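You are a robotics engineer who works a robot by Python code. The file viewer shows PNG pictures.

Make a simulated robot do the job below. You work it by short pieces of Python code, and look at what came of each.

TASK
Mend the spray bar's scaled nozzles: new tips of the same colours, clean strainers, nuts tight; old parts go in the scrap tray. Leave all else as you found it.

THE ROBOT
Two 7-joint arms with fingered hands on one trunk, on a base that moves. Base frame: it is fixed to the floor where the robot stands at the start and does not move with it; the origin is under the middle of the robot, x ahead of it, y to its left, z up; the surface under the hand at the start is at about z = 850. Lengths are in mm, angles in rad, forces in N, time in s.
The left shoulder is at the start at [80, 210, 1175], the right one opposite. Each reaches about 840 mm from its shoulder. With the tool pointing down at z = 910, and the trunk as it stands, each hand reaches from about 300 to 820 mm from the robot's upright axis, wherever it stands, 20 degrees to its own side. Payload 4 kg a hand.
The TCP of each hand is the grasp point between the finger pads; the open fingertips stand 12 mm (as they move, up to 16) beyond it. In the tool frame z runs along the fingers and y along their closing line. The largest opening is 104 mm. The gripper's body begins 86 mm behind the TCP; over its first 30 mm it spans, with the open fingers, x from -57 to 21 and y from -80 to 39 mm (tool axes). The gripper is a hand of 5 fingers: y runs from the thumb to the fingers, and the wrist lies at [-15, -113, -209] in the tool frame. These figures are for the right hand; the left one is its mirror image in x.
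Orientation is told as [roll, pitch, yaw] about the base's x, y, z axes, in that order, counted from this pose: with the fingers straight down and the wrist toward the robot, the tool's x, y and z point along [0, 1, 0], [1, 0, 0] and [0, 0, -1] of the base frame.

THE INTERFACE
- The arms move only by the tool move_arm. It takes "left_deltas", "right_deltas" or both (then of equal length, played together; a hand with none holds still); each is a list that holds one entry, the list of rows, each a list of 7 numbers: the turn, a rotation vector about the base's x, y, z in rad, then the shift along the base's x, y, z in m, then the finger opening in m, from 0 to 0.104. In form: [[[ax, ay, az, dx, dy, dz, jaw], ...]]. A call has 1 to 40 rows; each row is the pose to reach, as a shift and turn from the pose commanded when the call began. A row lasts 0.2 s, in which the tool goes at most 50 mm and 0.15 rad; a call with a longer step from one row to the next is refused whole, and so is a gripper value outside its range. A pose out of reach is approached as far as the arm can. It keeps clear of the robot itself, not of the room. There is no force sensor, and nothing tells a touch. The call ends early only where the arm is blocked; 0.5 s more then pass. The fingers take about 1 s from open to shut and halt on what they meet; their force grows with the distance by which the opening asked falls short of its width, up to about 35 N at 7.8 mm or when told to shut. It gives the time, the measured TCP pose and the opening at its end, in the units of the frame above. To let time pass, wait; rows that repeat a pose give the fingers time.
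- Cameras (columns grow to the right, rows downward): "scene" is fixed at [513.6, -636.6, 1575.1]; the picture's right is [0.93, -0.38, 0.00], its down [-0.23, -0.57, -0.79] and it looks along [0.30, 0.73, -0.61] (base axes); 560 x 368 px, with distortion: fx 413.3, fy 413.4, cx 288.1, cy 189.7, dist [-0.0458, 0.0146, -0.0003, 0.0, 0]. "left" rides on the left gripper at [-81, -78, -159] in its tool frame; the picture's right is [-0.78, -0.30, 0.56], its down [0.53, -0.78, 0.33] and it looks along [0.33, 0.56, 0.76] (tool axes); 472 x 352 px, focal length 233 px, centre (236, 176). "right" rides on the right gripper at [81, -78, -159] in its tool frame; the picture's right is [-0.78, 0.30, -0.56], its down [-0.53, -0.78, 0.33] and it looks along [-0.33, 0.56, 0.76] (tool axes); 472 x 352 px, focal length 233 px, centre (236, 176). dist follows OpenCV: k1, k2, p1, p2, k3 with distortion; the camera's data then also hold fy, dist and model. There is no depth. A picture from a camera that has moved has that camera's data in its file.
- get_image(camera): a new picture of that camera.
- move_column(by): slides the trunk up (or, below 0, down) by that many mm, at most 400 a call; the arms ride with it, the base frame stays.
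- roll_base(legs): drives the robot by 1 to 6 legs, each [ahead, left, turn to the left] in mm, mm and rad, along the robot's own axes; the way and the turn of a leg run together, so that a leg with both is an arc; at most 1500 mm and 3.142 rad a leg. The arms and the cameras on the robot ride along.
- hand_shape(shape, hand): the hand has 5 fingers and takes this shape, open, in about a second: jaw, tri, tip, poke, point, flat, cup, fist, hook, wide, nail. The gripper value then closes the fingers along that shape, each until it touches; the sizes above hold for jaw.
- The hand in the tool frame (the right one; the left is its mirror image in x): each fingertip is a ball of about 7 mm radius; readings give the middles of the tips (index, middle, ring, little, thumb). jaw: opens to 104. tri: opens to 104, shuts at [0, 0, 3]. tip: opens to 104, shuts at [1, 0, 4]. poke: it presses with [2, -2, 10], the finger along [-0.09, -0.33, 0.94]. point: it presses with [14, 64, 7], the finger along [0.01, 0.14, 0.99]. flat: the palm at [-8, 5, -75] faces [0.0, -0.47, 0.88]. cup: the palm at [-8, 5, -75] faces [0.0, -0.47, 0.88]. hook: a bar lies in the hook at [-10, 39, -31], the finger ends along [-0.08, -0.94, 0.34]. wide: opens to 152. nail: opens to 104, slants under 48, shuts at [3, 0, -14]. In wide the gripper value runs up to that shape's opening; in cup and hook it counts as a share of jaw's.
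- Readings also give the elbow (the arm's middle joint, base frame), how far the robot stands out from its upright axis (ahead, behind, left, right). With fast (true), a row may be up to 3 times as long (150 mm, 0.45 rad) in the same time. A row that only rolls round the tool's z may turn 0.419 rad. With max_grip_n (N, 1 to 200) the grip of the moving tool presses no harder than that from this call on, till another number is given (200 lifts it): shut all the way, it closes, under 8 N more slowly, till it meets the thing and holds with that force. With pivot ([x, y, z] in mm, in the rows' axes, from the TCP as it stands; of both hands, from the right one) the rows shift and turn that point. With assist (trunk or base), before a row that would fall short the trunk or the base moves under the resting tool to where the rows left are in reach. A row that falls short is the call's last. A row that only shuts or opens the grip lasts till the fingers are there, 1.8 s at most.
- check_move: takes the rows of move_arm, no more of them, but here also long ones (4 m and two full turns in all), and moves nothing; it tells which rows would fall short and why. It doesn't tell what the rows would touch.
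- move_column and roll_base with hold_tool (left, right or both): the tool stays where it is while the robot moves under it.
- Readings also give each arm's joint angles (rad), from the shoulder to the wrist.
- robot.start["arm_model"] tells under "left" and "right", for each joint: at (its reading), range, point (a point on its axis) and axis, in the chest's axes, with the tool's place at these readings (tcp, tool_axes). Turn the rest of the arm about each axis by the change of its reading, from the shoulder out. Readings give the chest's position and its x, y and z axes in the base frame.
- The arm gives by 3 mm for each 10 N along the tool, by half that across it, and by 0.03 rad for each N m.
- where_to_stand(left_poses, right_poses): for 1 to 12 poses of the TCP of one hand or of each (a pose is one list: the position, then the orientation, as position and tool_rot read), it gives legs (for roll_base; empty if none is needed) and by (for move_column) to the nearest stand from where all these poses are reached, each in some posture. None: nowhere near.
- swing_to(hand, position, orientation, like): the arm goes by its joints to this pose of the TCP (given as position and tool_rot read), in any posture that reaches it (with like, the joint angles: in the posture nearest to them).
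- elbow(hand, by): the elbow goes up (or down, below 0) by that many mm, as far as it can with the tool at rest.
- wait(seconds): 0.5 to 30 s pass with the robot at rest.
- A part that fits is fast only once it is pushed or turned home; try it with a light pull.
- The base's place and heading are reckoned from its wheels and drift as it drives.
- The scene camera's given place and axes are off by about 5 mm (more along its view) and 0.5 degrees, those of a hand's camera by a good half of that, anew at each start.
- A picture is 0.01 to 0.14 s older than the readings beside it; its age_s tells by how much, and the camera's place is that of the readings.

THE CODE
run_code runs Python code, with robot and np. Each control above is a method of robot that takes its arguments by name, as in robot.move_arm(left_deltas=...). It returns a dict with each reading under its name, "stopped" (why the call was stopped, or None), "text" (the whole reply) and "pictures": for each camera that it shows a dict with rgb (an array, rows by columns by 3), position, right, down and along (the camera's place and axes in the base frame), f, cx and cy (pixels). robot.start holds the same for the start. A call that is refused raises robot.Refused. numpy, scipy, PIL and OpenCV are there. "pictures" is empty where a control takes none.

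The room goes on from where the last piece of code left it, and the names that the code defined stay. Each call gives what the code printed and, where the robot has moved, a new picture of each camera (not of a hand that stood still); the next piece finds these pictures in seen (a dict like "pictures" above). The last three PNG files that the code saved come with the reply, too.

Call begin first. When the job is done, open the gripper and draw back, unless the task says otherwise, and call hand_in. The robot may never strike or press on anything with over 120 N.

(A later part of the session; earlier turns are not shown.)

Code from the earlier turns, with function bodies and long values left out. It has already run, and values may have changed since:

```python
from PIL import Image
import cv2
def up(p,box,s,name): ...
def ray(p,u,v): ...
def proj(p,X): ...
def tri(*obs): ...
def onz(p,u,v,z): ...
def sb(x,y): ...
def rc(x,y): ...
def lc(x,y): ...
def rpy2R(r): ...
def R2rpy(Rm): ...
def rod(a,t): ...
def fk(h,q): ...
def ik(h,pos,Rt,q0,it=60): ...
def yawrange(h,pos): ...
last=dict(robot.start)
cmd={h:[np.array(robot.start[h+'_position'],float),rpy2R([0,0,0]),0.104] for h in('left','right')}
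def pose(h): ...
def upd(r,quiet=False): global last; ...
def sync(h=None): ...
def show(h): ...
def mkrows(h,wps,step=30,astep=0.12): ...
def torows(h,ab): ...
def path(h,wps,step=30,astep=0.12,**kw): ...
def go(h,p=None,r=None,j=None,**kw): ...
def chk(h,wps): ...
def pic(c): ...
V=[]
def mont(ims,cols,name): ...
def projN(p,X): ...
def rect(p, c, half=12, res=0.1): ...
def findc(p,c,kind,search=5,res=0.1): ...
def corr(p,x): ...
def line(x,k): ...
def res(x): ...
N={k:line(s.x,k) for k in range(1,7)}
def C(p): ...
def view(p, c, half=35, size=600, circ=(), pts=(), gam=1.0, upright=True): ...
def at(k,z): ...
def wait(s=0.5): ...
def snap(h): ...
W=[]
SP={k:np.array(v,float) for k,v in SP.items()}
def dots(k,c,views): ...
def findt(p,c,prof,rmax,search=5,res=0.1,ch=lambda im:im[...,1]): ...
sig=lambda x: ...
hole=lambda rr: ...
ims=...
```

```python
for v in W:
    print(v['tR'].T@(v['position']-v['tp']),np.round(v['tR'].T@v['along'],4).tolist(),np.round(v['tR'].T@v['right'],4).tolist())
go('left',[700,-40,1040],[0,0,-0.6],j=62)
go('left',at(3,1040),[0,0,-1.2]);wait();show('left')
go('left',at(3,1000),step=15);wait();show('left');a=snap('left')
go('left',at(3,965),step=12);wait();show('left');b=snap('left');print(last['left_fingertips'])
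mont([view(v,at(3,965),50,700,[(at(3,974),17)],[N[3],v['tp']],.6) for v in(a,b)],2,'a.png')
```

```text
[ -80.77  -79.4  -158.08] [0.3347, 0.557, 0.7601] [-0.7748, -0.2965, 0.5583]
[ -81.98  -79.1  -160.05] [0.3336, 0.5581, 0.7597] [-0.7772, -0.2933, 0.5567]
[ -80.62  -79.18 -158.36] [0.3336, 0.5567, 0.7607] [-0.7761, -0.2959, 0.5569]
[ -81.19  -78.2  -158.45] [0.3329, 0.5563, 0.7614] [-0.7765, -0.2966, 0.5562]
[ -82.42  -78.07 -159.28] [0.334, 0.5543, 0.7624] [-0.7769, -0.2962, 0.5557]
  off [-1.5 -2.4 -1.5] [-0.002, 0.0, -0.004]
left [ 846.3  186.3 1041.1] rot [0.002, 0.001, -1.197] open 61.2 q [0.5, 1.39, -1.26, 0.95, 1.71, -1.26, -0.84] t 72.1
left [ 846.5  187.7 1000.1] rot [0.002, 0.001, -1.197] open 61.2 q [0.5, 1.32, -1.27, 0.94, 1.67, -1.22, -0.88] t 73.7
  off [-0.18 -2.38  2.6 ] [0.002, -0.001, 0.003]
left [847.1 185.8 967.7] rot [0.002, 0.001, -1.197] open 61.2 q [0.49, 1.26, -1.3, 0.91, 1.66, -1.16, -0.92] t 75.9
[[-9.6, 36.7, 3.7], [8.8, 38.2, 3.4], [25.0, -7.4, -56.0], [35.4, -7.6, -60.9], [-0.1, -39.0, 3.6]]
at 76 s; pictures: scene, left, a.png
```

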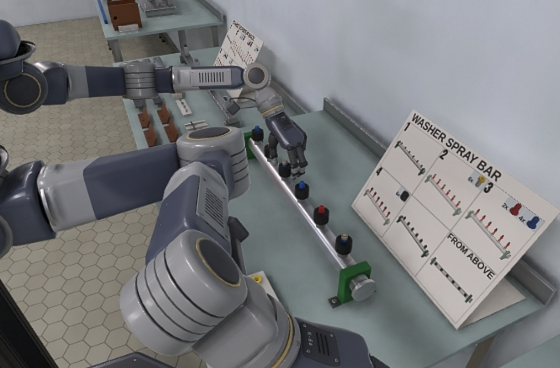

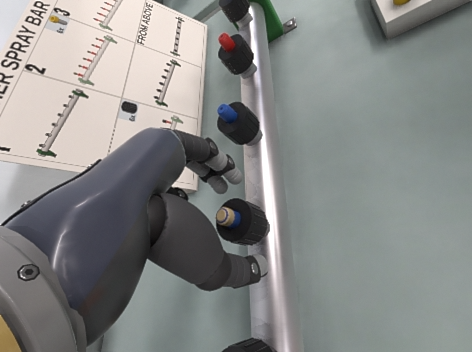

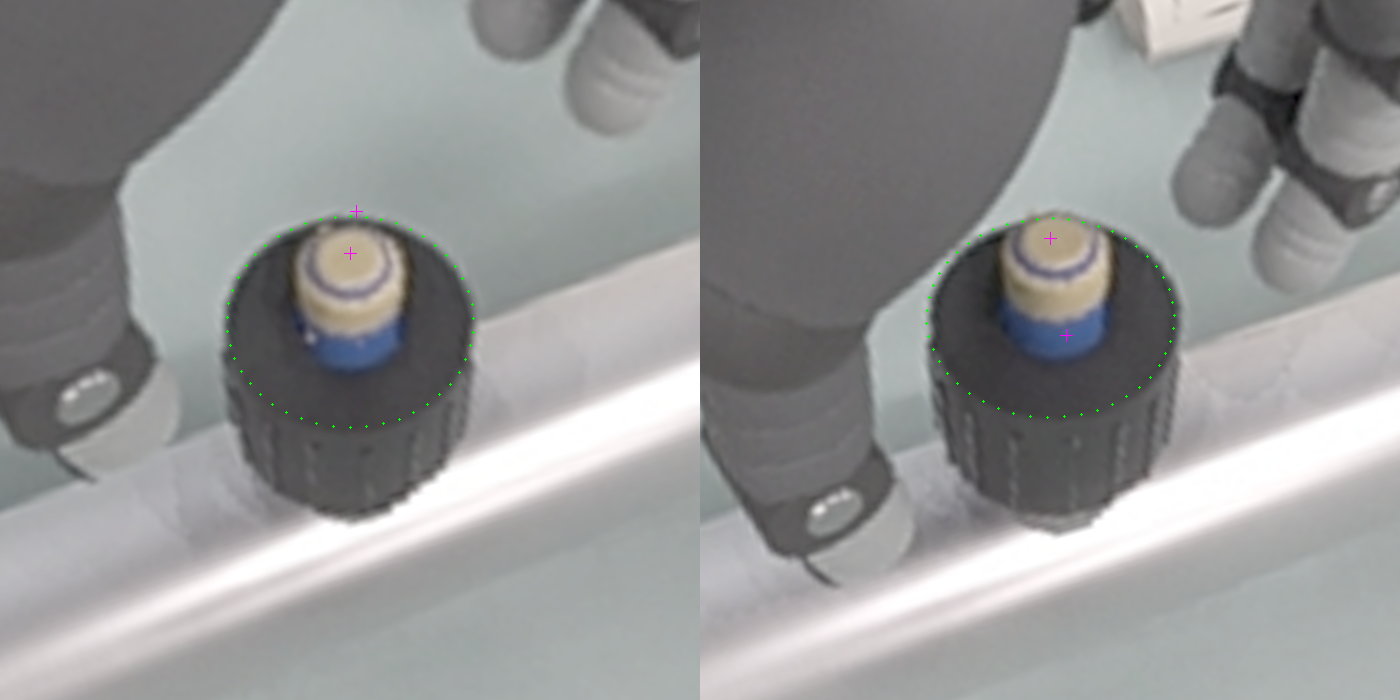

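```python
cmd['left'][0]=cmd['left'][0]+np.array([-0.7,-1.7,1.2])
go('left',at(3,965));
go('left',j=44);go('left',j=0,max_grip_n=200);wait();show('left');print(last['left_fingertips'])
T=[snap('left')]
for y in(-1.1,-0.95,-0.6):
    go('left',None,[0,0,y],astep=.08);wait();show('left');T.append(snap('left'))
def crop(p,box,s,gam=.6):
    im=Image.fromarray(p['rgb']).crop(box);im=np.array(im.resize((int(im.width*s),int(im.height*s)),Image.BICUBIC))
    return (255*(im/255.)**gam).astype(np.uint8)
HB=(195,165,295,275)
mont([crop(v,HB,6) for v in T],2,'a.png')
```

```text
left [846.5 188.7 963.5] rot [0.0, -0.001, -1.199] open 22.2 q [0.49, 1.26, -1.3, 0.9, 1.67, -1.16, -0.94] t 79.6
[[-10.6, 18.1, 2.9], [10.5, 19.8, 3.6], [25.6, -7.2, -62.6], [35.6, -6.2, -69.3], [0.4, -19.6, 3.0]]
left [845.7 187.3 963.5] rot [0.001, -0.005, -1.108] open 20.8 q [0.53, 1.25, -1.31, 0.98, 1.62, -1.11, -0.81] t 80.9
left [844.7 187.  964.4] rot [-0.007, -0.002, -0.961] open 19.7 q [0.56, 1.26, -1.37, 1.07, 1.55, -1.03, -0.59] t 82.2
left [845.6 185.3 964.3] rot [-0.001, -0.003, -0.598] open 20.4 q [0.61, 1.29, -1.48, 1.25, 1.25, -0.91, 0.04] t 84.3
at 84 s; pictures: scene, left, a.png
```

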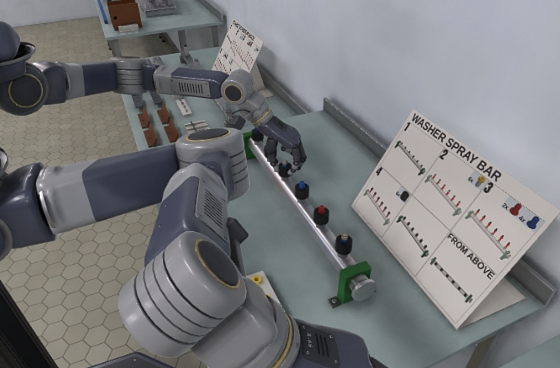

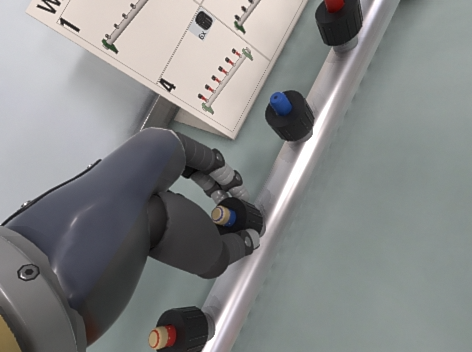

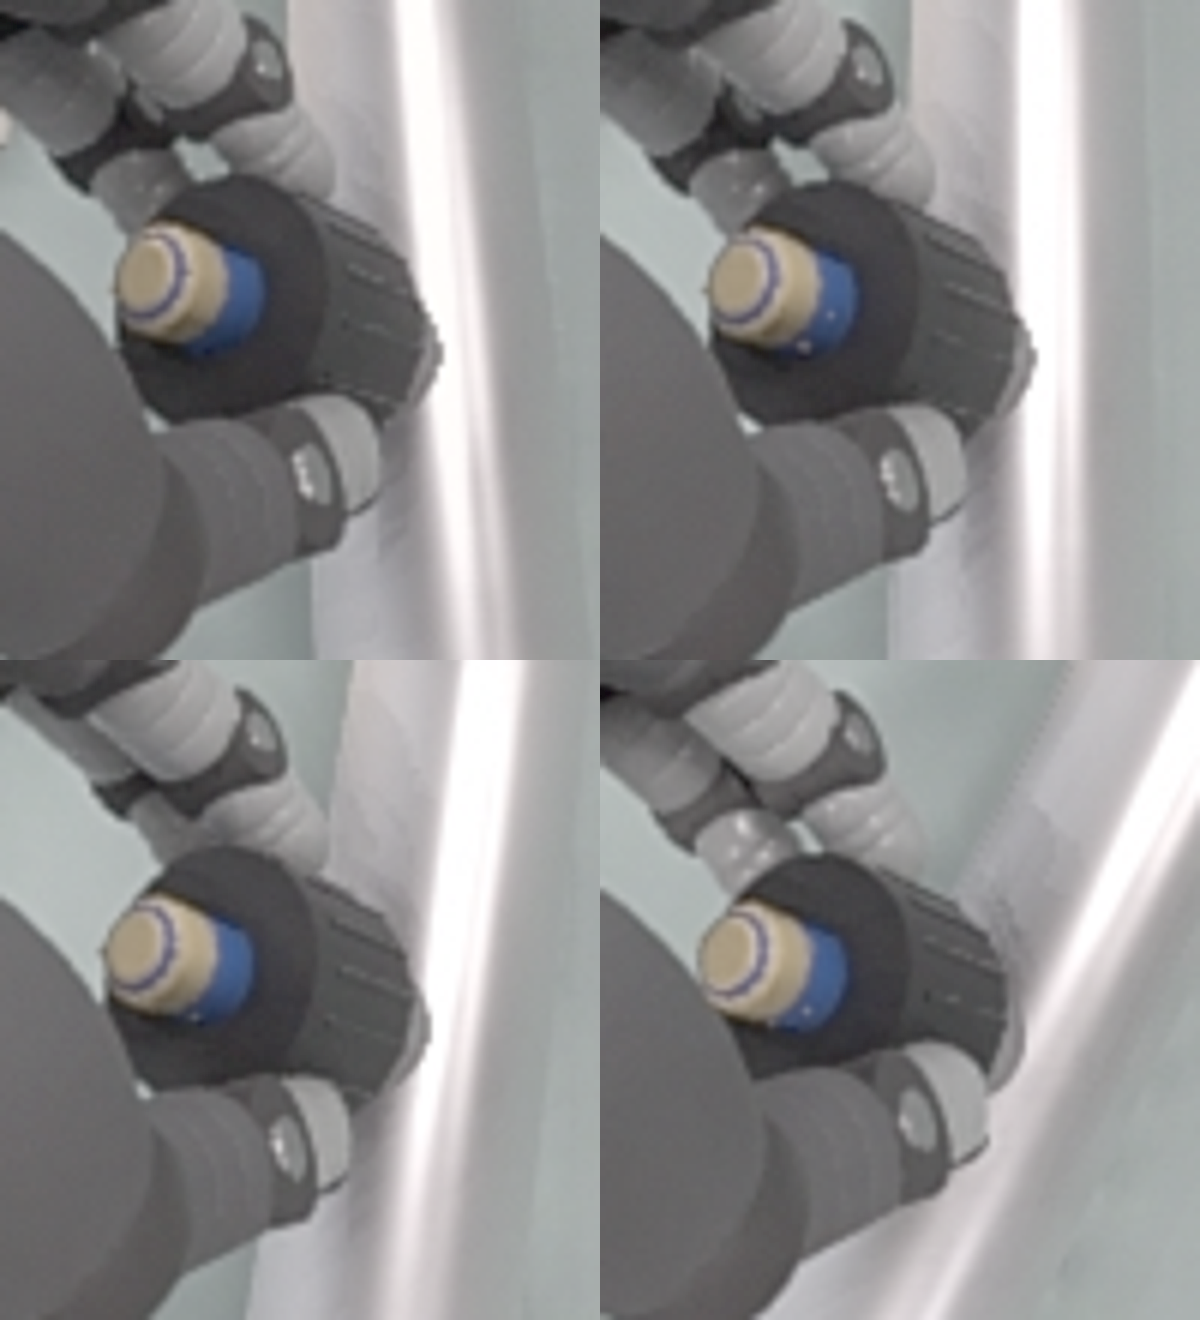

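```python
print(last['left_fingertips'])
T=[T[-1]]
for y,z in((-0.45,965),(0,965.3),(0.4,965.6),(0.8,965.9),(1.2,966.2)):
    go('left',at(3,z),[0,0,y],astep=.1);wait();show('left');T.append(snap('left'));print(last['left_fingertips'][:2],last['left_fingertips'][4])
mont([crop(v,HB,5.5) for v in T],3,'a.png')
```

```text
[[-8.5, 15.5, 3.0], [9.1, 19.9, 3.8], [25.2, -3.9, -65.8], [37.3, -5.5, -70.2], [-2.4, -20.3, 3.0]]
  off [-4.98 -5.68 -0.3 ] [-0.007, 0.004, 0.001]
left [842.8 178.8 964.7] rot [-0.009, 0.001, -0.457] open 20.5 q [0.61, 1.3, -1.52, 1.3, 1.13, -0.92, 0.29] t 85.7
[[-9.1, 11.5, 2.0], [13.4, 21.0, 2.7]] [5.9, -20.0, 2.2]
  off [-0.98 -8.18 -0.4 ] [-0.013, -0.008, -0.005]
left [846.2 179.9 964.8] rot [-0.013, -0.005, -0.006] open 21.1 q [0.53, 1.29, -1.53, 1.36, 0.78, -1.12, 0.95] t 87.6
[[-7.8, 15.1, 3.0], [10.9, 20.6, 4.0]] [2.1, -18.8, 3.0]
  off [ 1.62 -6.38 -0.9 ] [-0.006, -0.004, -0.004]
left [848.8 182.5 965.2] rot [-0.006, -0.001, 0.396] open 20.5 q [0.39, 1.3, -1.5, 1.3, 0.66, -1.39, 1.36] t 89.4
[[-9.2, 16.0, 2.4], [8.4, 21.3, 4.6]] [0.2, -18.2, 2.6]
  off [ 3.52 -2.18 -1.1 ] [-0.006, -0.011, -0.002]
left [850.  187.  966.1] rot [-0.009, -0.006, 0.803] open 20.5 q [0.24, 1.3, -1.45, 1.13, 0.62, -1.62, 1.67] t 91.1
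[[-8.5, 16.6, 3.4], [10.4, 18.5, 3.0]] [-5.7, -18.2, 2.7]
  off [ 5.52 -3.18 -1.3 ] [0.0, -0.005, -0.006]
left [852.4 185.3 965. ] rot [-0.005, -0.004, 1.194] open 20.6 q [0.06, 1.32, -1.39, 0.87, 0.65, -1.78, 1.92] t 92.8
[[-9.9, 15.3, 2.6], [7.1, 22.1, 3.5]] [0.9, -18.8, 3.0]
at 93 s; pictures: scene, left, a.png
```

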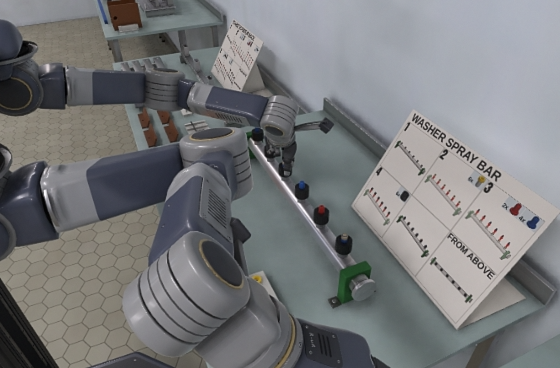

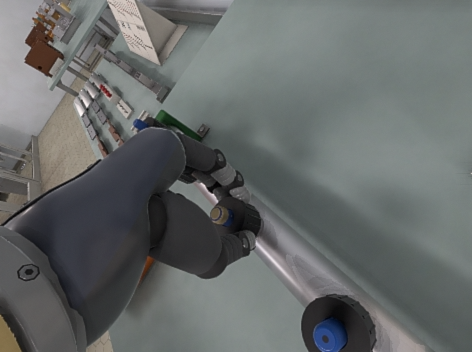

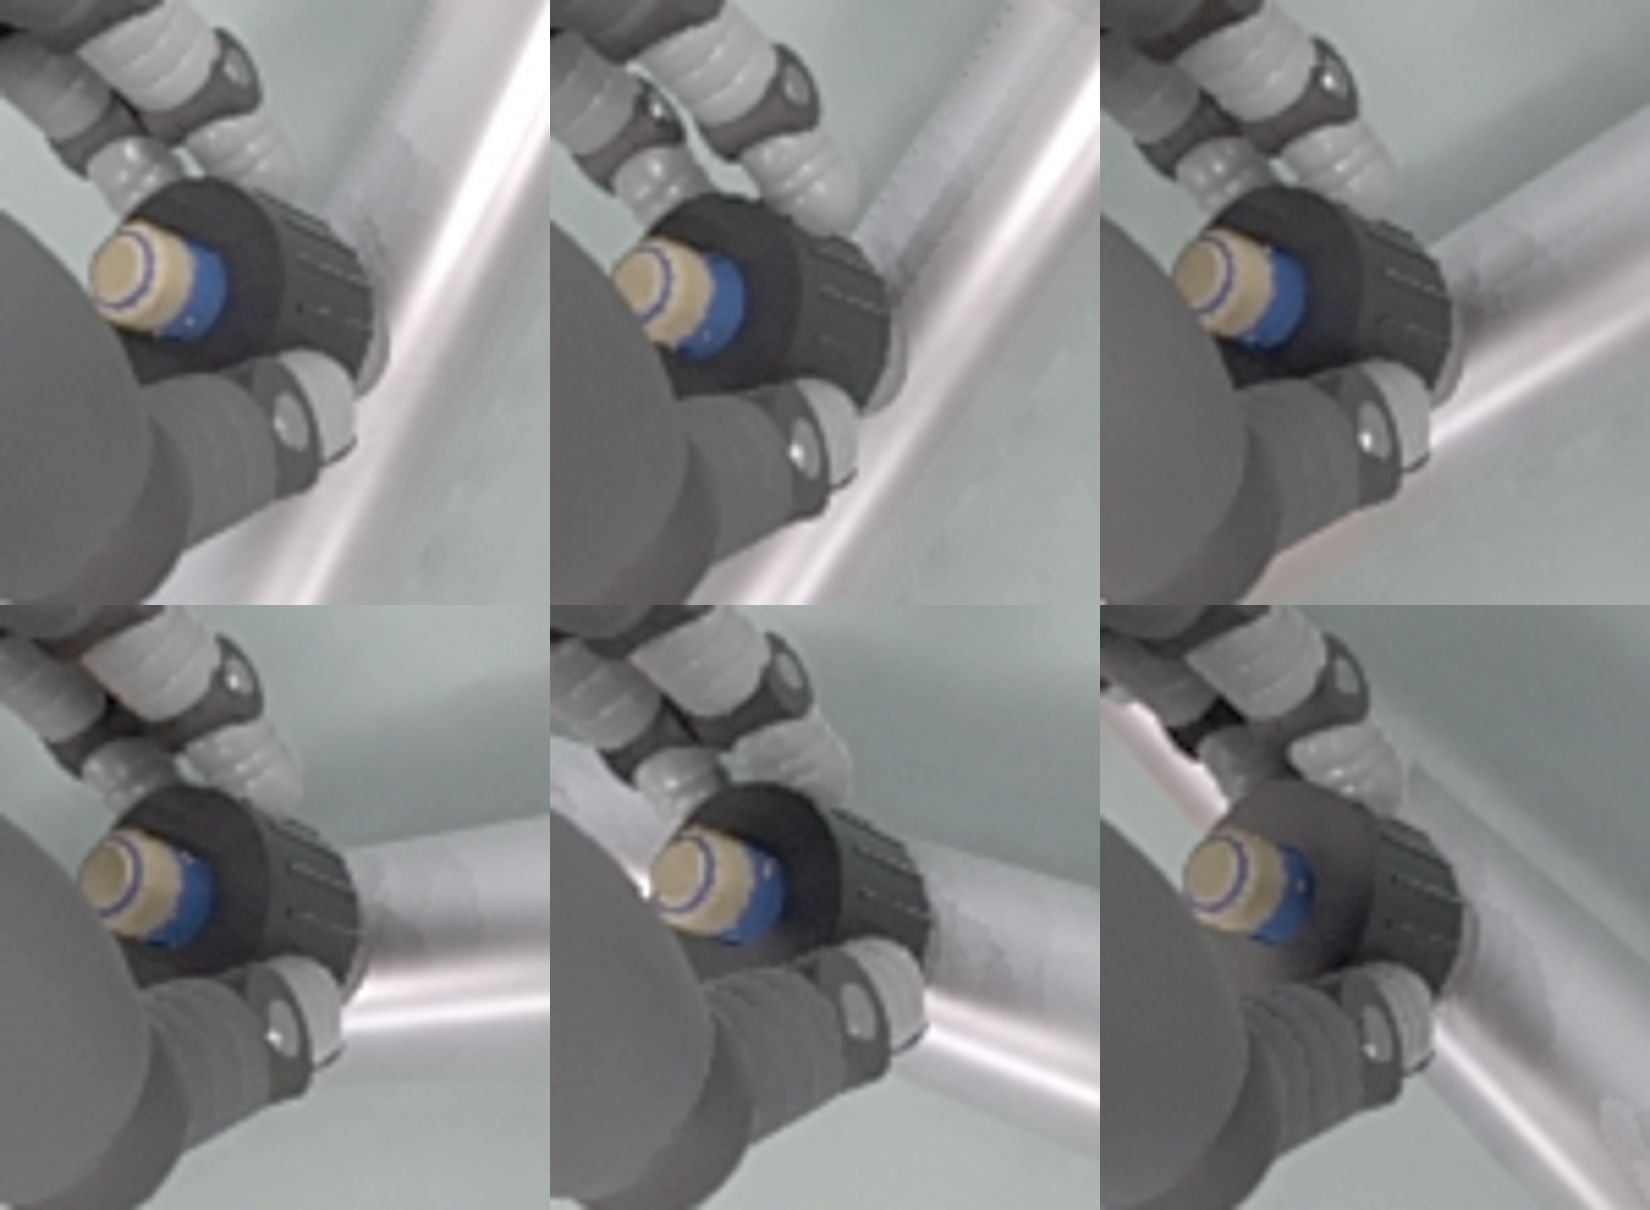

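```python
print(last['text'])
go('left',j=56);wait();show('left');a=snap('left');print(last['robot x, y, heading'],last['chest position'])
go('left',at(3,965.5),[0,0,-0.9],astep=.14);wait();show('left');b=snap('left')
mont([view(v,at(3,965),40,700,[(at(3,974),17)],[N[3],v['tp']],.6) for v in(a,b)],2,'a.png')
```

```text
time_s: 92.8
left_position: [852.4, 185.3, 965.0]
left_tool_rot: [-0.005, -0.004, 1.194]
left_opening: 20.6
left_shape: tri
left_fingertips: [[-9.9, 15.3, 2.6], [7.1, 22.1, 3.5], [25.2, -3.9, -65.8], [37.3, -5.5, -70.2], [0.9, -18.8, 3.0]]
left_joint angles: [0.063, 1.318, -1.386, 0.866, 0.648, -1.782, 1.92]
left_elbow: [588.5, 311.8, 1179.6]
right_position: [639.1, -452.8, 1131.3]
right_tool_rot: [0.0, -0.003, -0.299]
right_opening: 103.6
right_shape: jaw
right_fingertips: [[6.1, 57.8, 2.9], [-11.7, 59.3, 4.2], [-28.2, 59.3, 0.1], [-43.4, 57.5, -18.9], [-0.6, -59.8, 1.9]]
right_joint angles: [0.091, 1.588, 1.278, 1.698, -0.96, -1.756, -1.337]
right_elbow: [601.5, -153.5, 1259.8]
trunk travel left (down, up): [-633.0, 207.0]
robot x, y, heading: [222.1, 61.6, -0.002]
stands out: [667.0, 270.0, 318.0, 582.0]
chest position: [228.4, 61.6, 1258.6]
chest axes: [[1.0, 0.001, -0.0059], [-0.001, 1.0, 0.0013], [0.0059, -0.0013, 1.0]]
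left [847.2 187.6 965.1] rot [0.005, -0.004, 1.197] open 55.7 q [0.07, 1.31, -1.39, 0.87, 0.65, -1.79, 1.92] t 95.6
[222.1, 61.5, -0.002] [225.9, 61.9, 1258.6]
left [847.3 189.  966.3] rot [-0.001, -0.002, -0.902] open 55.7 q [0.58, 1.28, -1.42, 1.09, 1.54, -0.98, -0.5] t 99.7
at 100 s; pictures: scene, left, a.png
```

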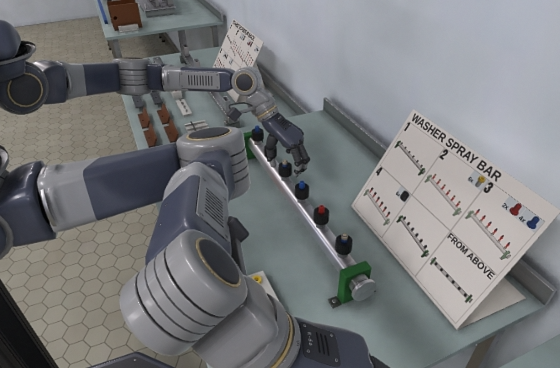

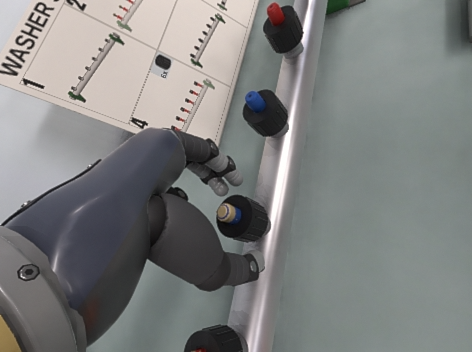

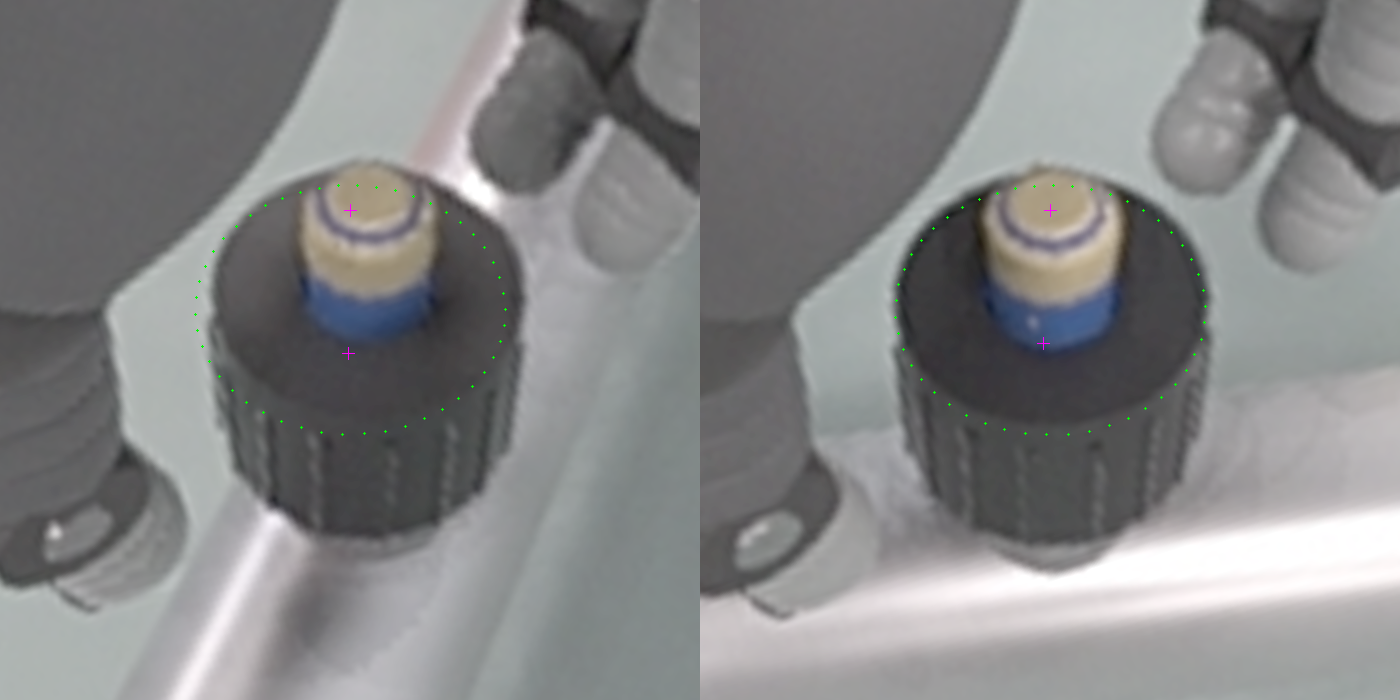

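```python
def ft(): return [last['left_fingertips'][i] for i in(0,1,4)]
go('left',j=42);go('left',j=0,max_grip_n=10);wait();show('left');print(ft());T=[snap('left')]
go('left',at(3,966.2),[0,0,0],astep=.1);wait();show('left');print(ft());T.append(snap('left'))
go('left',at(3,967),[0,0,0.9],astep=.1);wait();show('left');print(ft());T.append(snap('left'))
go('left',at(3,970));wait();show('left');print(ft());T.append(snap('left'))
mont([crop(v,HB,6) for v in T],2,'a.png')
```

```text
left [847.6 189.3 966.5] rot [-0.002, -0.001, -0.901] open 23.9 q [0.58, 1.28, -1.42, 1.09, 1.54, -0.98, -0.5] t 102.6
[[-9.1, 20.0, 5.1], [8.8, 19.8, 4.5], [-0.6, -21.7, 3.2]]
left [848.5 190.1 965.6] rot [0.004, -0.004, 0.001] open 26.1 q [0.53, 1.32, -1.56, 1.36, 0.8, -1.12, 0.97] t 106.0
[[-10.0, 20.9, 3.7], [9.6, 19.2, 3.1], [-0.6, -21.7, 3.2]]
left [846.1 189.  965.8] rot [0.006, -0.001, 0.898] open 26.5 q [0.2, 1.32, -1.48, 1.07, 0.67, -1.66, 1.75] t 108.6
[[-8.3, 20.5, 3.9], [9.6, 19.2, 3.1], [-0.6, -21.7, 3.2]]
  off [-1.18  1.72 -4.7 ] [0.005, 0.006, -0.001]
left [846.  189.9 965.3] rot [0.006, 0.0, 0.902] open 25.1 q [0.2, 1.32, -1.47, 1.08, 0.66, -1.66, 1.75] t 109.9
[[-8.8, 20.2, 4.0], [8.6, 19.8, 4.3], [-0.6, -21.7, 3.2]]
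at 110 s; pictures: scene, left, a.png
```

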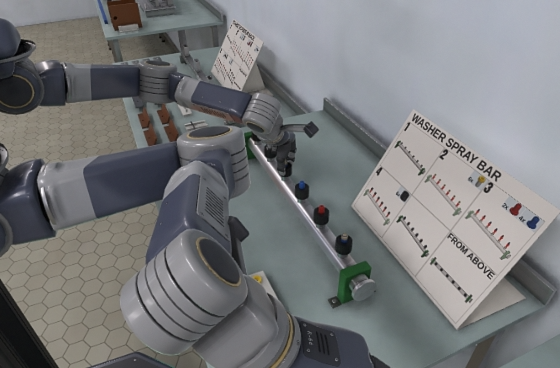

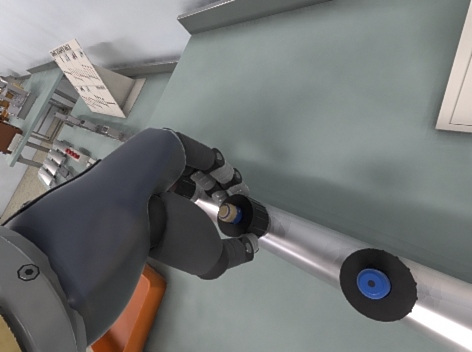

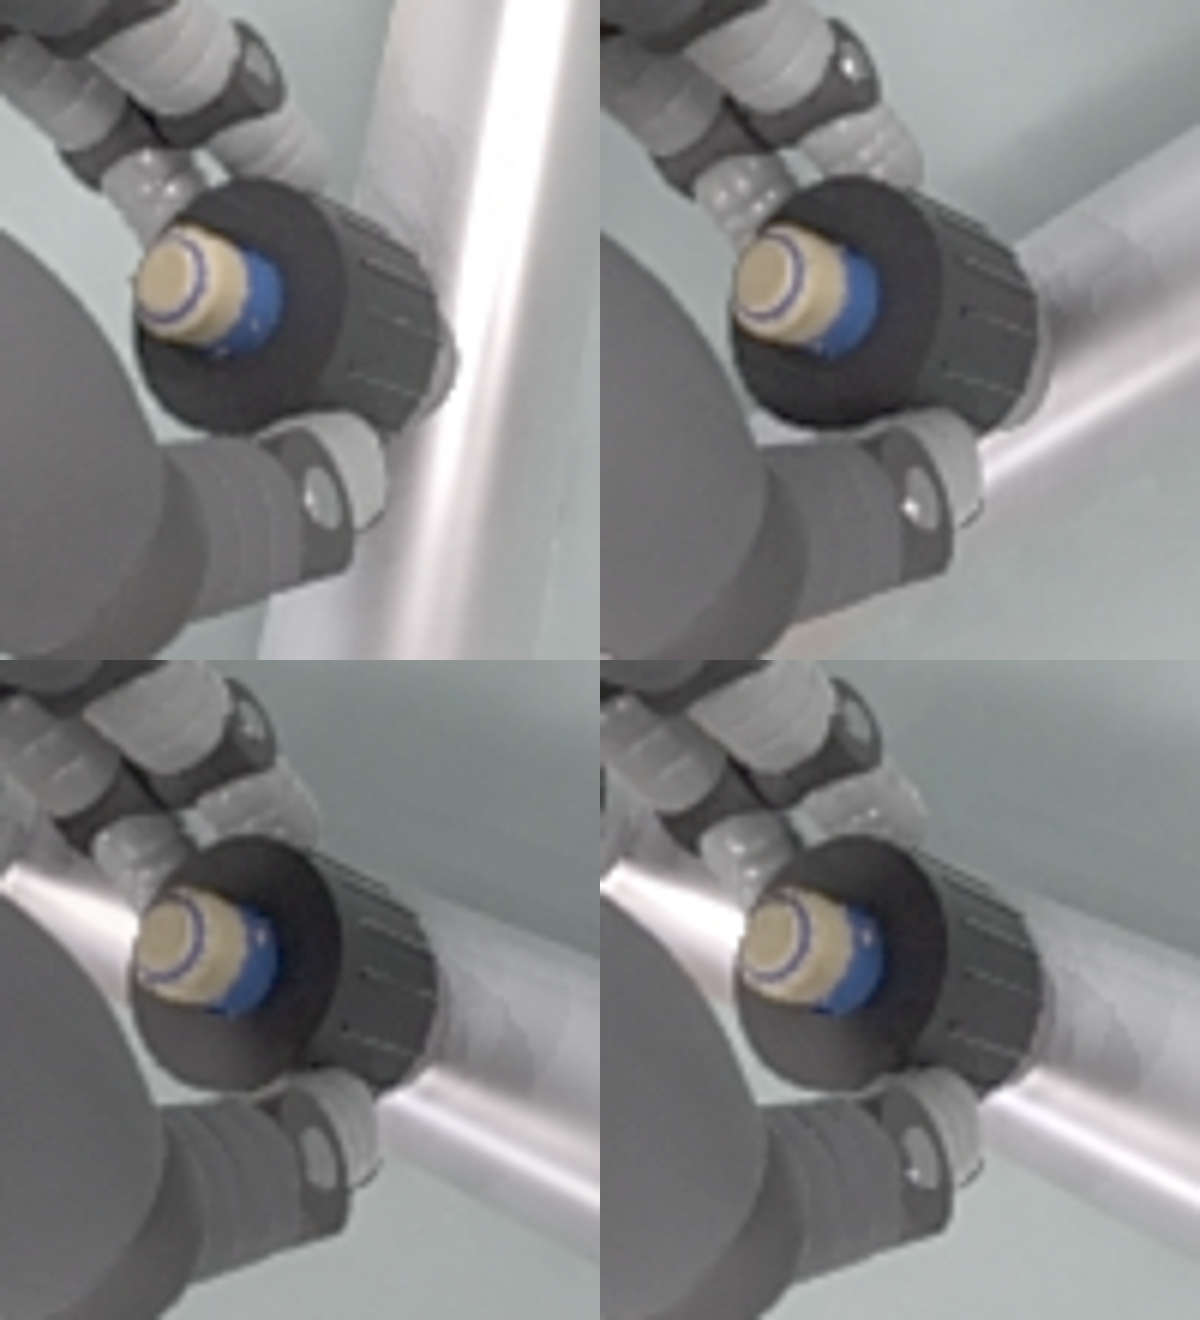

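```python
def stroke_off(k,z,y0=-0.9,y1=0.9,F=10):
    go('left',at(k,z),[0,0,y0],j=54,astep=.14)
    go('left',j=42);go('left',j=0,max_grip_n=F)
    go('left',at(k,z+1),[0,0,y1],astep=.1);z0=pose('left')[0][2]
    go('left',at(k,z+5));wait();z1=pose('left')[0][2]
    print('stroke',z0,z1,last['left_opening'],ft())
    return z1>z+3.2
tot=4.1;T=[];z=966
for i in range(4):
    go('left',at(3,z+1));go('left',j=54)
    z+=0.8
    free=stroke_off(3,z);tot+=1.8;T.append(snap('left'))
    if free:break
print(tot,free,z)
mont([crop(v,HB,6) for v in T],2,'a.png')
```

```text
off [-1.18  1.62 -2.1 ] [0.006, 0.001, 0.002]
  off [ 0.92  1.72 -1.7 ] [0.002, -0.002, -0.0]
  off [ 1.12  0.42 -4.8 ] [-0.001, 0.001, -0.001]
stroke 966.1 968.7 27.2 [[-8.5, 19.4, 4.4], [7.9, 20.5, 4.3], [-1.0, -21.7, 2.8]]
  off [-0.28  0.72 -3.7 ] [0.003, 0.0, 0.0]
stroke 967.7 969.2 26.7 [[-9.2, 19.4, 3.4], [8.2, 20.0, 4.0], [-1.3, -21.9, 3.0]]
  off [-0.68  0.02 -4.4 ] [0.004, 0.002, 0.0]
stroke 968.0 969.1 26.1 [[-8.1, 20.8, 4.1], [9.1, 20.2, 4.4], [-0.3, -22.3, 2.6]]
  off [-1.08  2.12 -3.2 ] [0.007, 0.003, -0.001]
stroke 970.4 971.3 25.2 [[-9.3, 19.8, 4.2], [9.2, 18.9, 4.0], [-1.5, -22.6, 3.6]]
11.3 False 969.1999999999998
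at 163 s; pictures: scene, left, a.png
```

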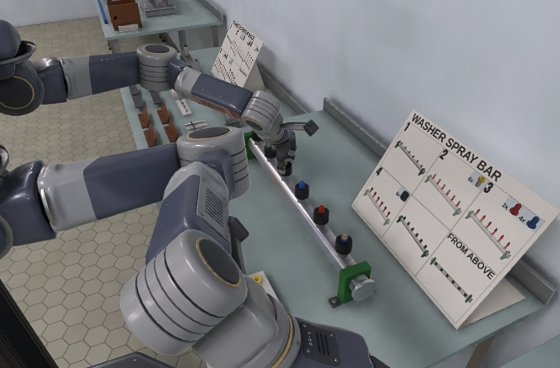

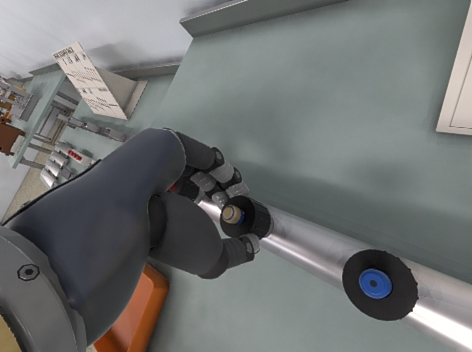

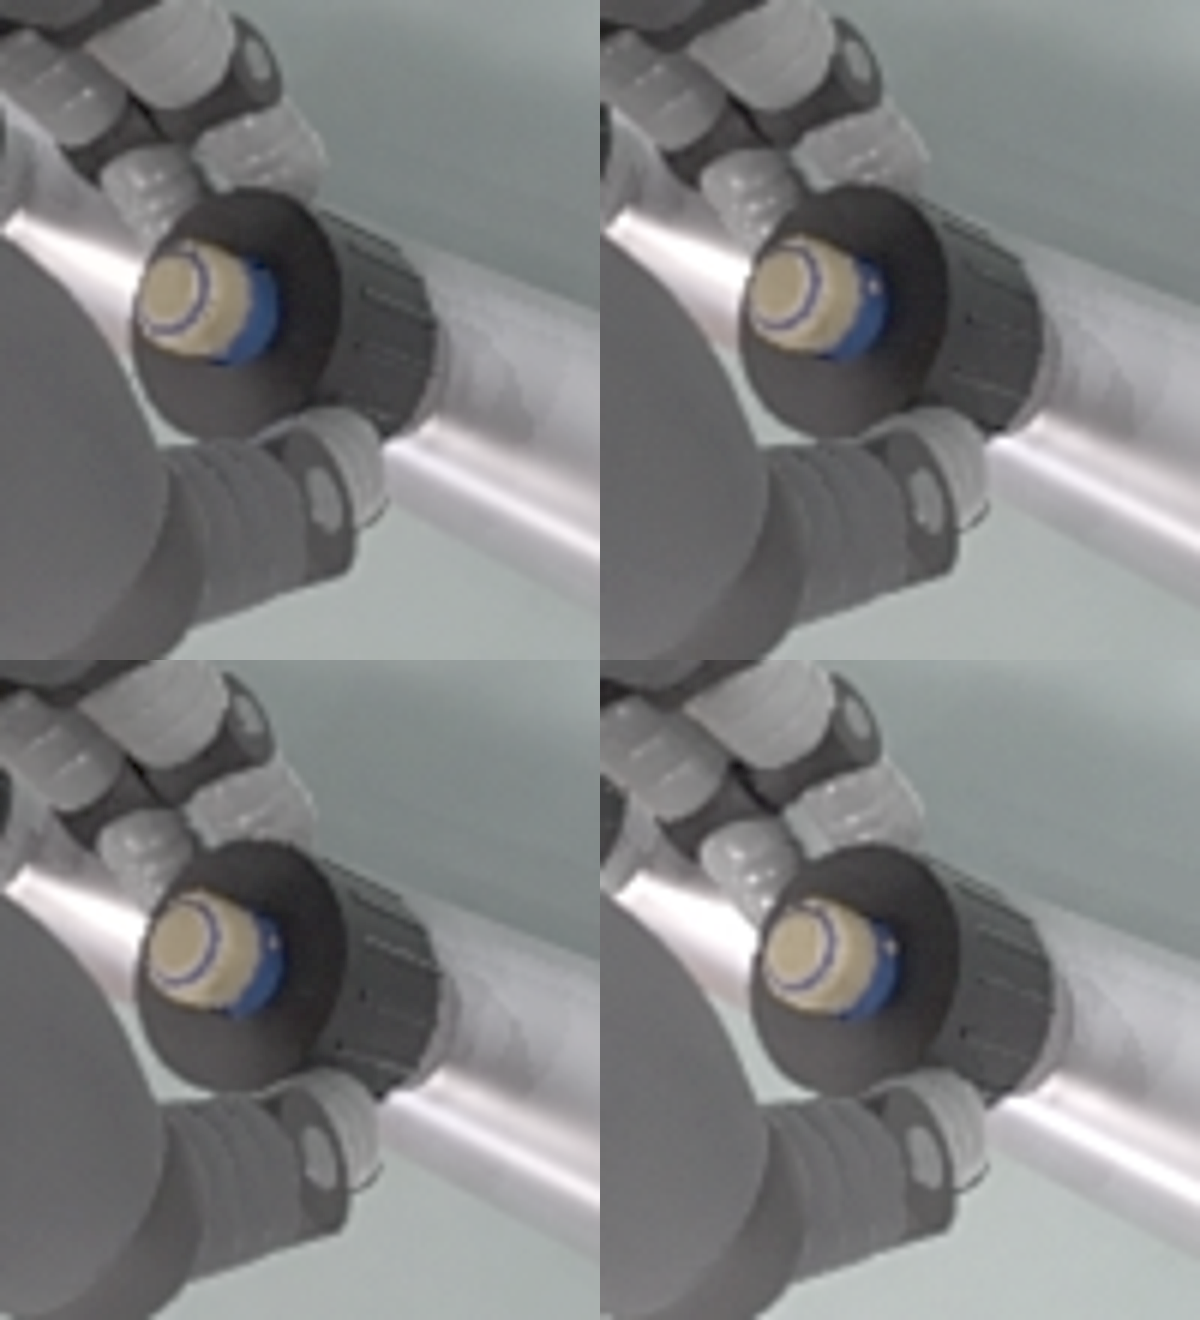

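```python
def samp(p,X):
    uv=projN(p,X).astype(np.float32).reshape(-1,1,2)
    return cv2.remap(p['rgb'].astype(np.float32),uv[...,0],uv[...,1],cv2.INTER_LINEAR).reshape(-1,3)
def nutz(v,k,kind='ring',zs=np.arange(971,984,.1)):
    p=C(v);ztop=989.1 if kind=='ring' else 990
    uv,sc,X=findc(p,at(k,ztop),kind,search=6)
    d=p['position']-X;a0=np.arctan2(d[1],d[0])
    t=np.r_[a0+np.linspace(-.7,.7,30)];U=np.c_[np.cos(t),np.sin(t),0*t]
    s1=[];s2=[]
    for z in zs:
        c=np.array([X[0],X[1],z])
        s1.append(np.mean(samp(p,c+6.0*U).max(1)-samp(p,c+7.2*U).max(1)))
        s2.append(np.mean(samp(p,c+17.6*U).mean(1)-samp(p,c+16.4*U).mean(1)))
    return np.round(X,1),round(float(sc),2),round(zs[np.argmax(s1)],1),round(zs[np.argmax(s2)],1)
for v in [V[4],a,b]+T: print(nutz(v,3))
print(nutz(V[4],2),nutz(V[4],4,'dot'),nutz(V[9],4,'dot'),nutz(V[9],5,'dot'))
```

```text
(array([847.4, 188.2, 989.1]), 0.67, np.float64(982.1), np.float64(983.9))
(array([848.2, 190.8, 989.1]), 0.76, np.float64(982.0), np.float64(974.0))
(array([848.3, 188. , 989.1]), 0.7, np.float64(982.1), np.float64(974.0))
(array([847.8, 190. , 989.1]), 0.64, np.float64(974.8), np.float64(975.3))
(array([848.2, 187.8, 989.1]), 0.68, np.float64(982.1), np.float64(976.2))
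(array([848.2, 190.4, 989.1]), 0.63, np.float64(981.3), np.float64(976.0))
(array([847. , 190.8, 989.1]), 0.62, np.float64(976.2), np.float64(976.7))
(array([843.7, 288.5, 989.1]), 0.7, np.float64(972.8), np.float64(973.6)) (array([850.8,  88.1, 990. ]), 0.95, np.float64(974.1), np.float64(979.8)) (array([851.6,  87.5, 990. ]), 0.9, np.float64(973.6), np.float64(983.9)) (array([855.2, -13.2, 990. ]), 0.94, np.float64(974.1), np.float64(977.1))
at 163 s; pictures: none, as the robot has not moved
```

```python
T=[]
for i in range(4):
    go('left',at(3,z+1));go('left',j=54)
    z+=0.55
    free=stroke_off(3,z);tot+=1.8;T.append(snap('left'));print(nutz(T[-1],3))
    if free:break
print(tot,free,z)
mont([crop(v,HB,6) for v in T],2,'a.png')
```

```text
off [-0.98  2.22  0.6 ] [0.011, -0.001, 0.002]
  off [ 0.62  0.92 -4.45] [0.004, 0.003, -0.004]
stroke 969.5 972.1 27.6 [[-9.2, 21.2, 4.3], [9.2, 21.9, 4.0], [-0.8, -23.1, 3.5]]
(array([848.6, 188.7, 989.1]), 0.61, np.float64(981.8), np.float64(977.7))
  off [2.12 0.32 1.45] [0.004, -0.002, -0.006]
  off [2.72 0.12 0.  ] [0.002, 0.0, -0.002]
  off [2.62 0.42 0.1 ] [0.002, 0.001, -0.002]
  off [ 0.42 -0.08 -3.4 ] [0.0, 0.002, -0.002]
stroke 970.2 972.9 26.5 [[-9.0, 20.7, 4.7], [9.3, 19.7, 4.1], [-0.2, -22.4, 3.5]]
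(array([848.6, 188.6, 989.1]), 0.62, np.float64(982.0), np.float64(978.4))
  off [ 0.62  0.62 -4.45] [0.002, 0.004, -0.002]
stroke 971.1 971.6 26.7 [[-9.1, 19.3, 3.8], [8.8, 20.0, 3.7], [0.2, -24.1, 2.8]]
(array([846.9, 190.3, 989.1]), 0.64, np.float64(981.7), np.float64(978.6))
  off [ 0.92 -0.48 -4.7 ] [0.005, 0.004, -0.001]
stroke 971.5 972.7 25.4 [[-9.1, 20.5, 4.1], [8.9, 19.6, 3.9], [-0.4, -22.4, 3.0]]
(array([847.3, 187.2, 989.1]), 0.63, np.float64(981.8), np.float64(979.4))
18.500000000000004 False 971.3999999999996
at 213 s; pictures: scene, a.png
```

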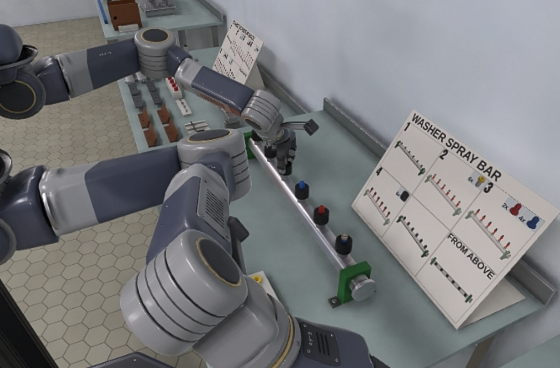

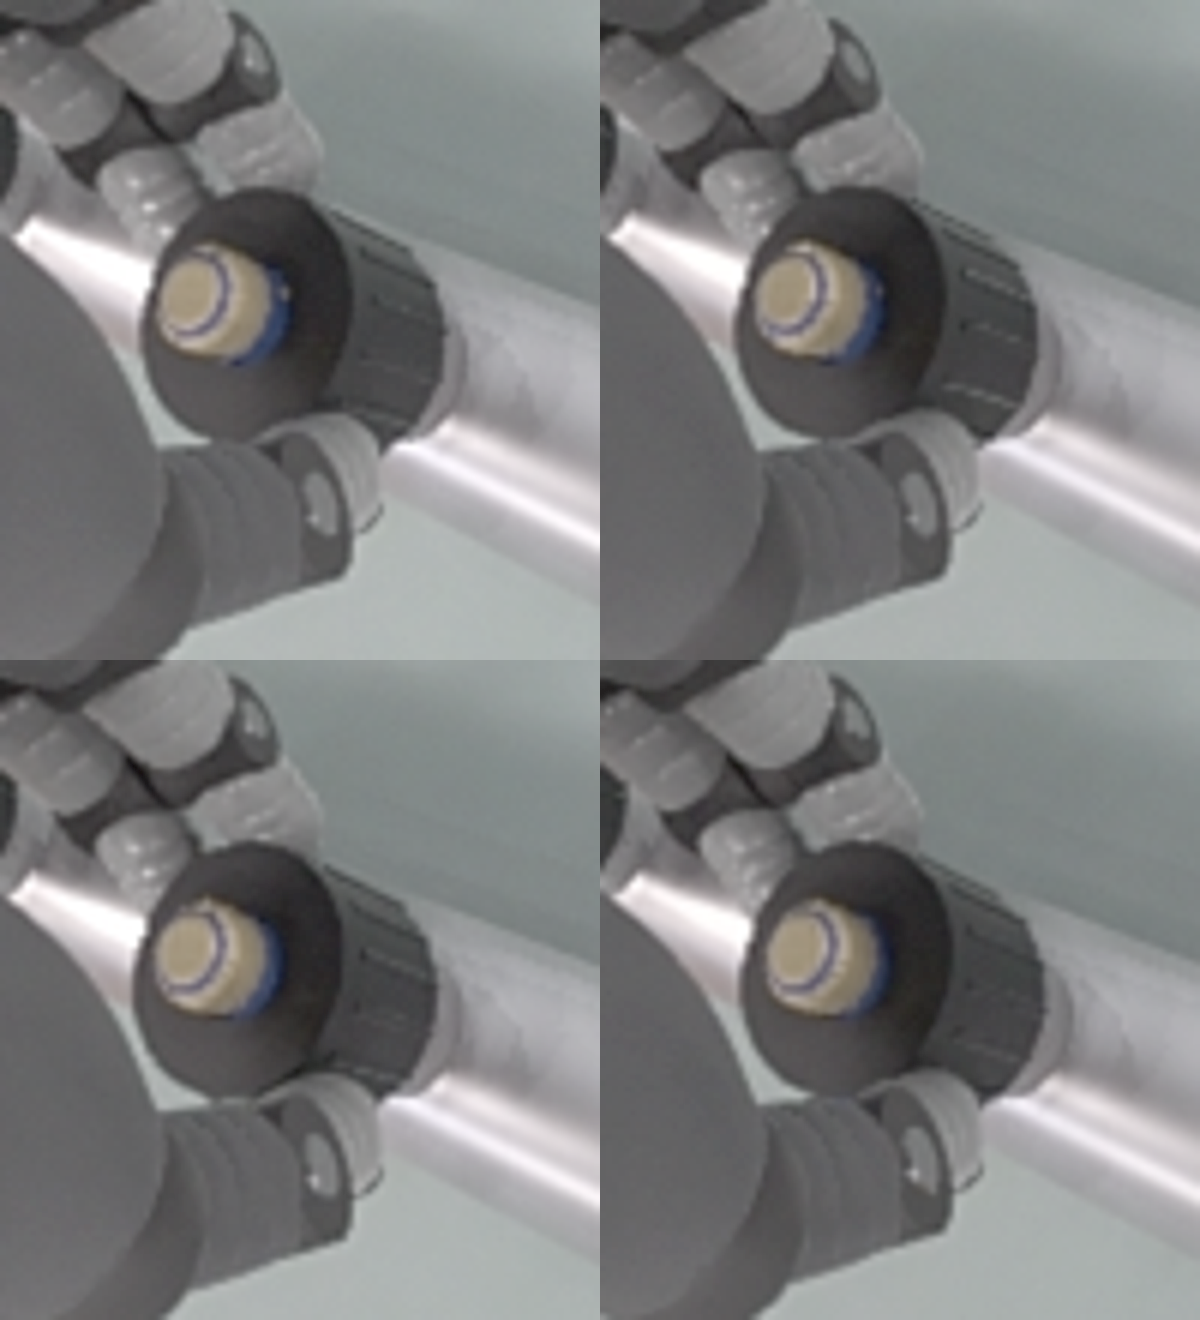

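```python
T=[]
for i in range(4):
    go('left',at(3,z+1));go('left',j=54)
    z+=0.55
    free=stroke_off(3,z);tot+=1.8;T.append(snap('left'));print(nutz(T[-1],3,zs=np.arange(974,988,.1)))
    if free:break
print(tot,free,z);show('left')
mont([crop(v,HB,6) for v in T],2,'a.png')
```

```text
stroke 971.2 977.0 27.8 [[-9.3, 21.7, 4.2], [10.4, 20.4, 3.8], [-0.2, -21.7, 2.8]]
(array([847. , 189. , 989.1]), 0.63, np.float64(987.2), np.float64(982.8))
20.300000000000004 True 971.9499999999996
left [847.  188.4 977. ] rot [0.0, -0.002, 0.897] open 27.8 q [0.2, 1.52, -1.77, 1.09, 0.99, -1.54, 1.87] t 226.3
at 226 s; pictures: scene, a.png
```

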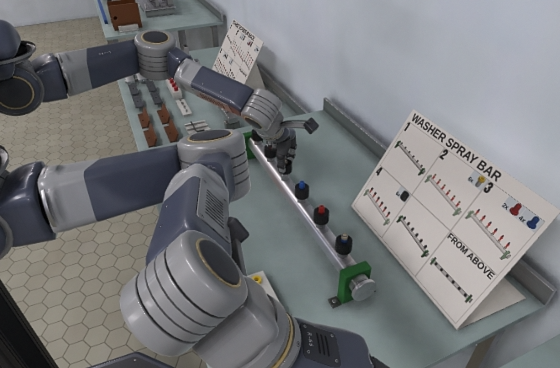

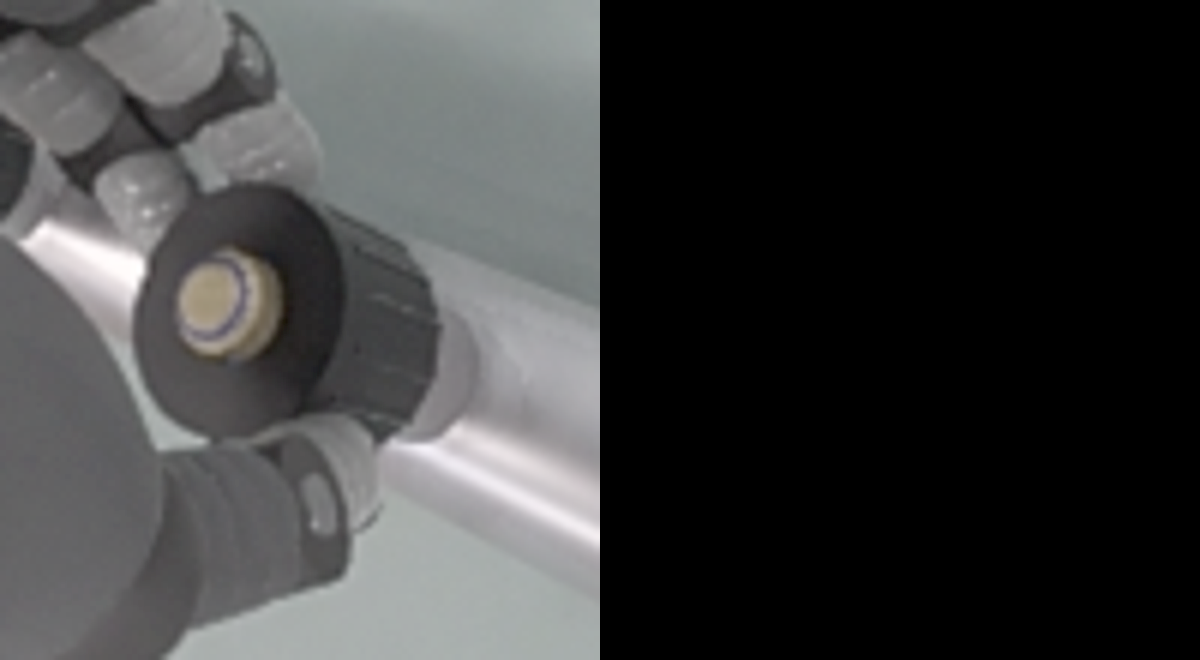

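```python
T=[]
for zz in(985,995,1010,1035):
    go('left',at(3,zz),step=3);wait();T.append(snap('left'));show('left')
HB2=(195,165,315,285)
mont([crop(v,HB2,5.5) for v in T],2,'a.png')
```

```text
left [848.  188.  984.6] rot [0.0, -0.002, 0.897] open 27.8 q [0.2, 1.53, -1.76, 1.09, 0.99, -1.55, 1.86] t 227.7
left [847.2 188.8 994.3] rot [0.0, -0.002, 0.897] open 29.4 q [0.2, 1.55, -1.75, 1.1, 1.0, -1.57, 1.85] t 229.3
left [ 846.8  189.2 1009.8] rot [0.0, -0.002, 0.897] open 29.4 q [0.21, 1.57, -1.72, 1.11, 1.01, -1.59, 1.83] t 231.2
left [ 847.5  188.3 1033.6] rot [0.0, -0.002, 0.897] open 28.9 q [0.21, 1.64, -1.72, 1.12, 1.07, -1.62, 1.81] t 233.9
at 234 s; pictures: scene, left, a.png
```

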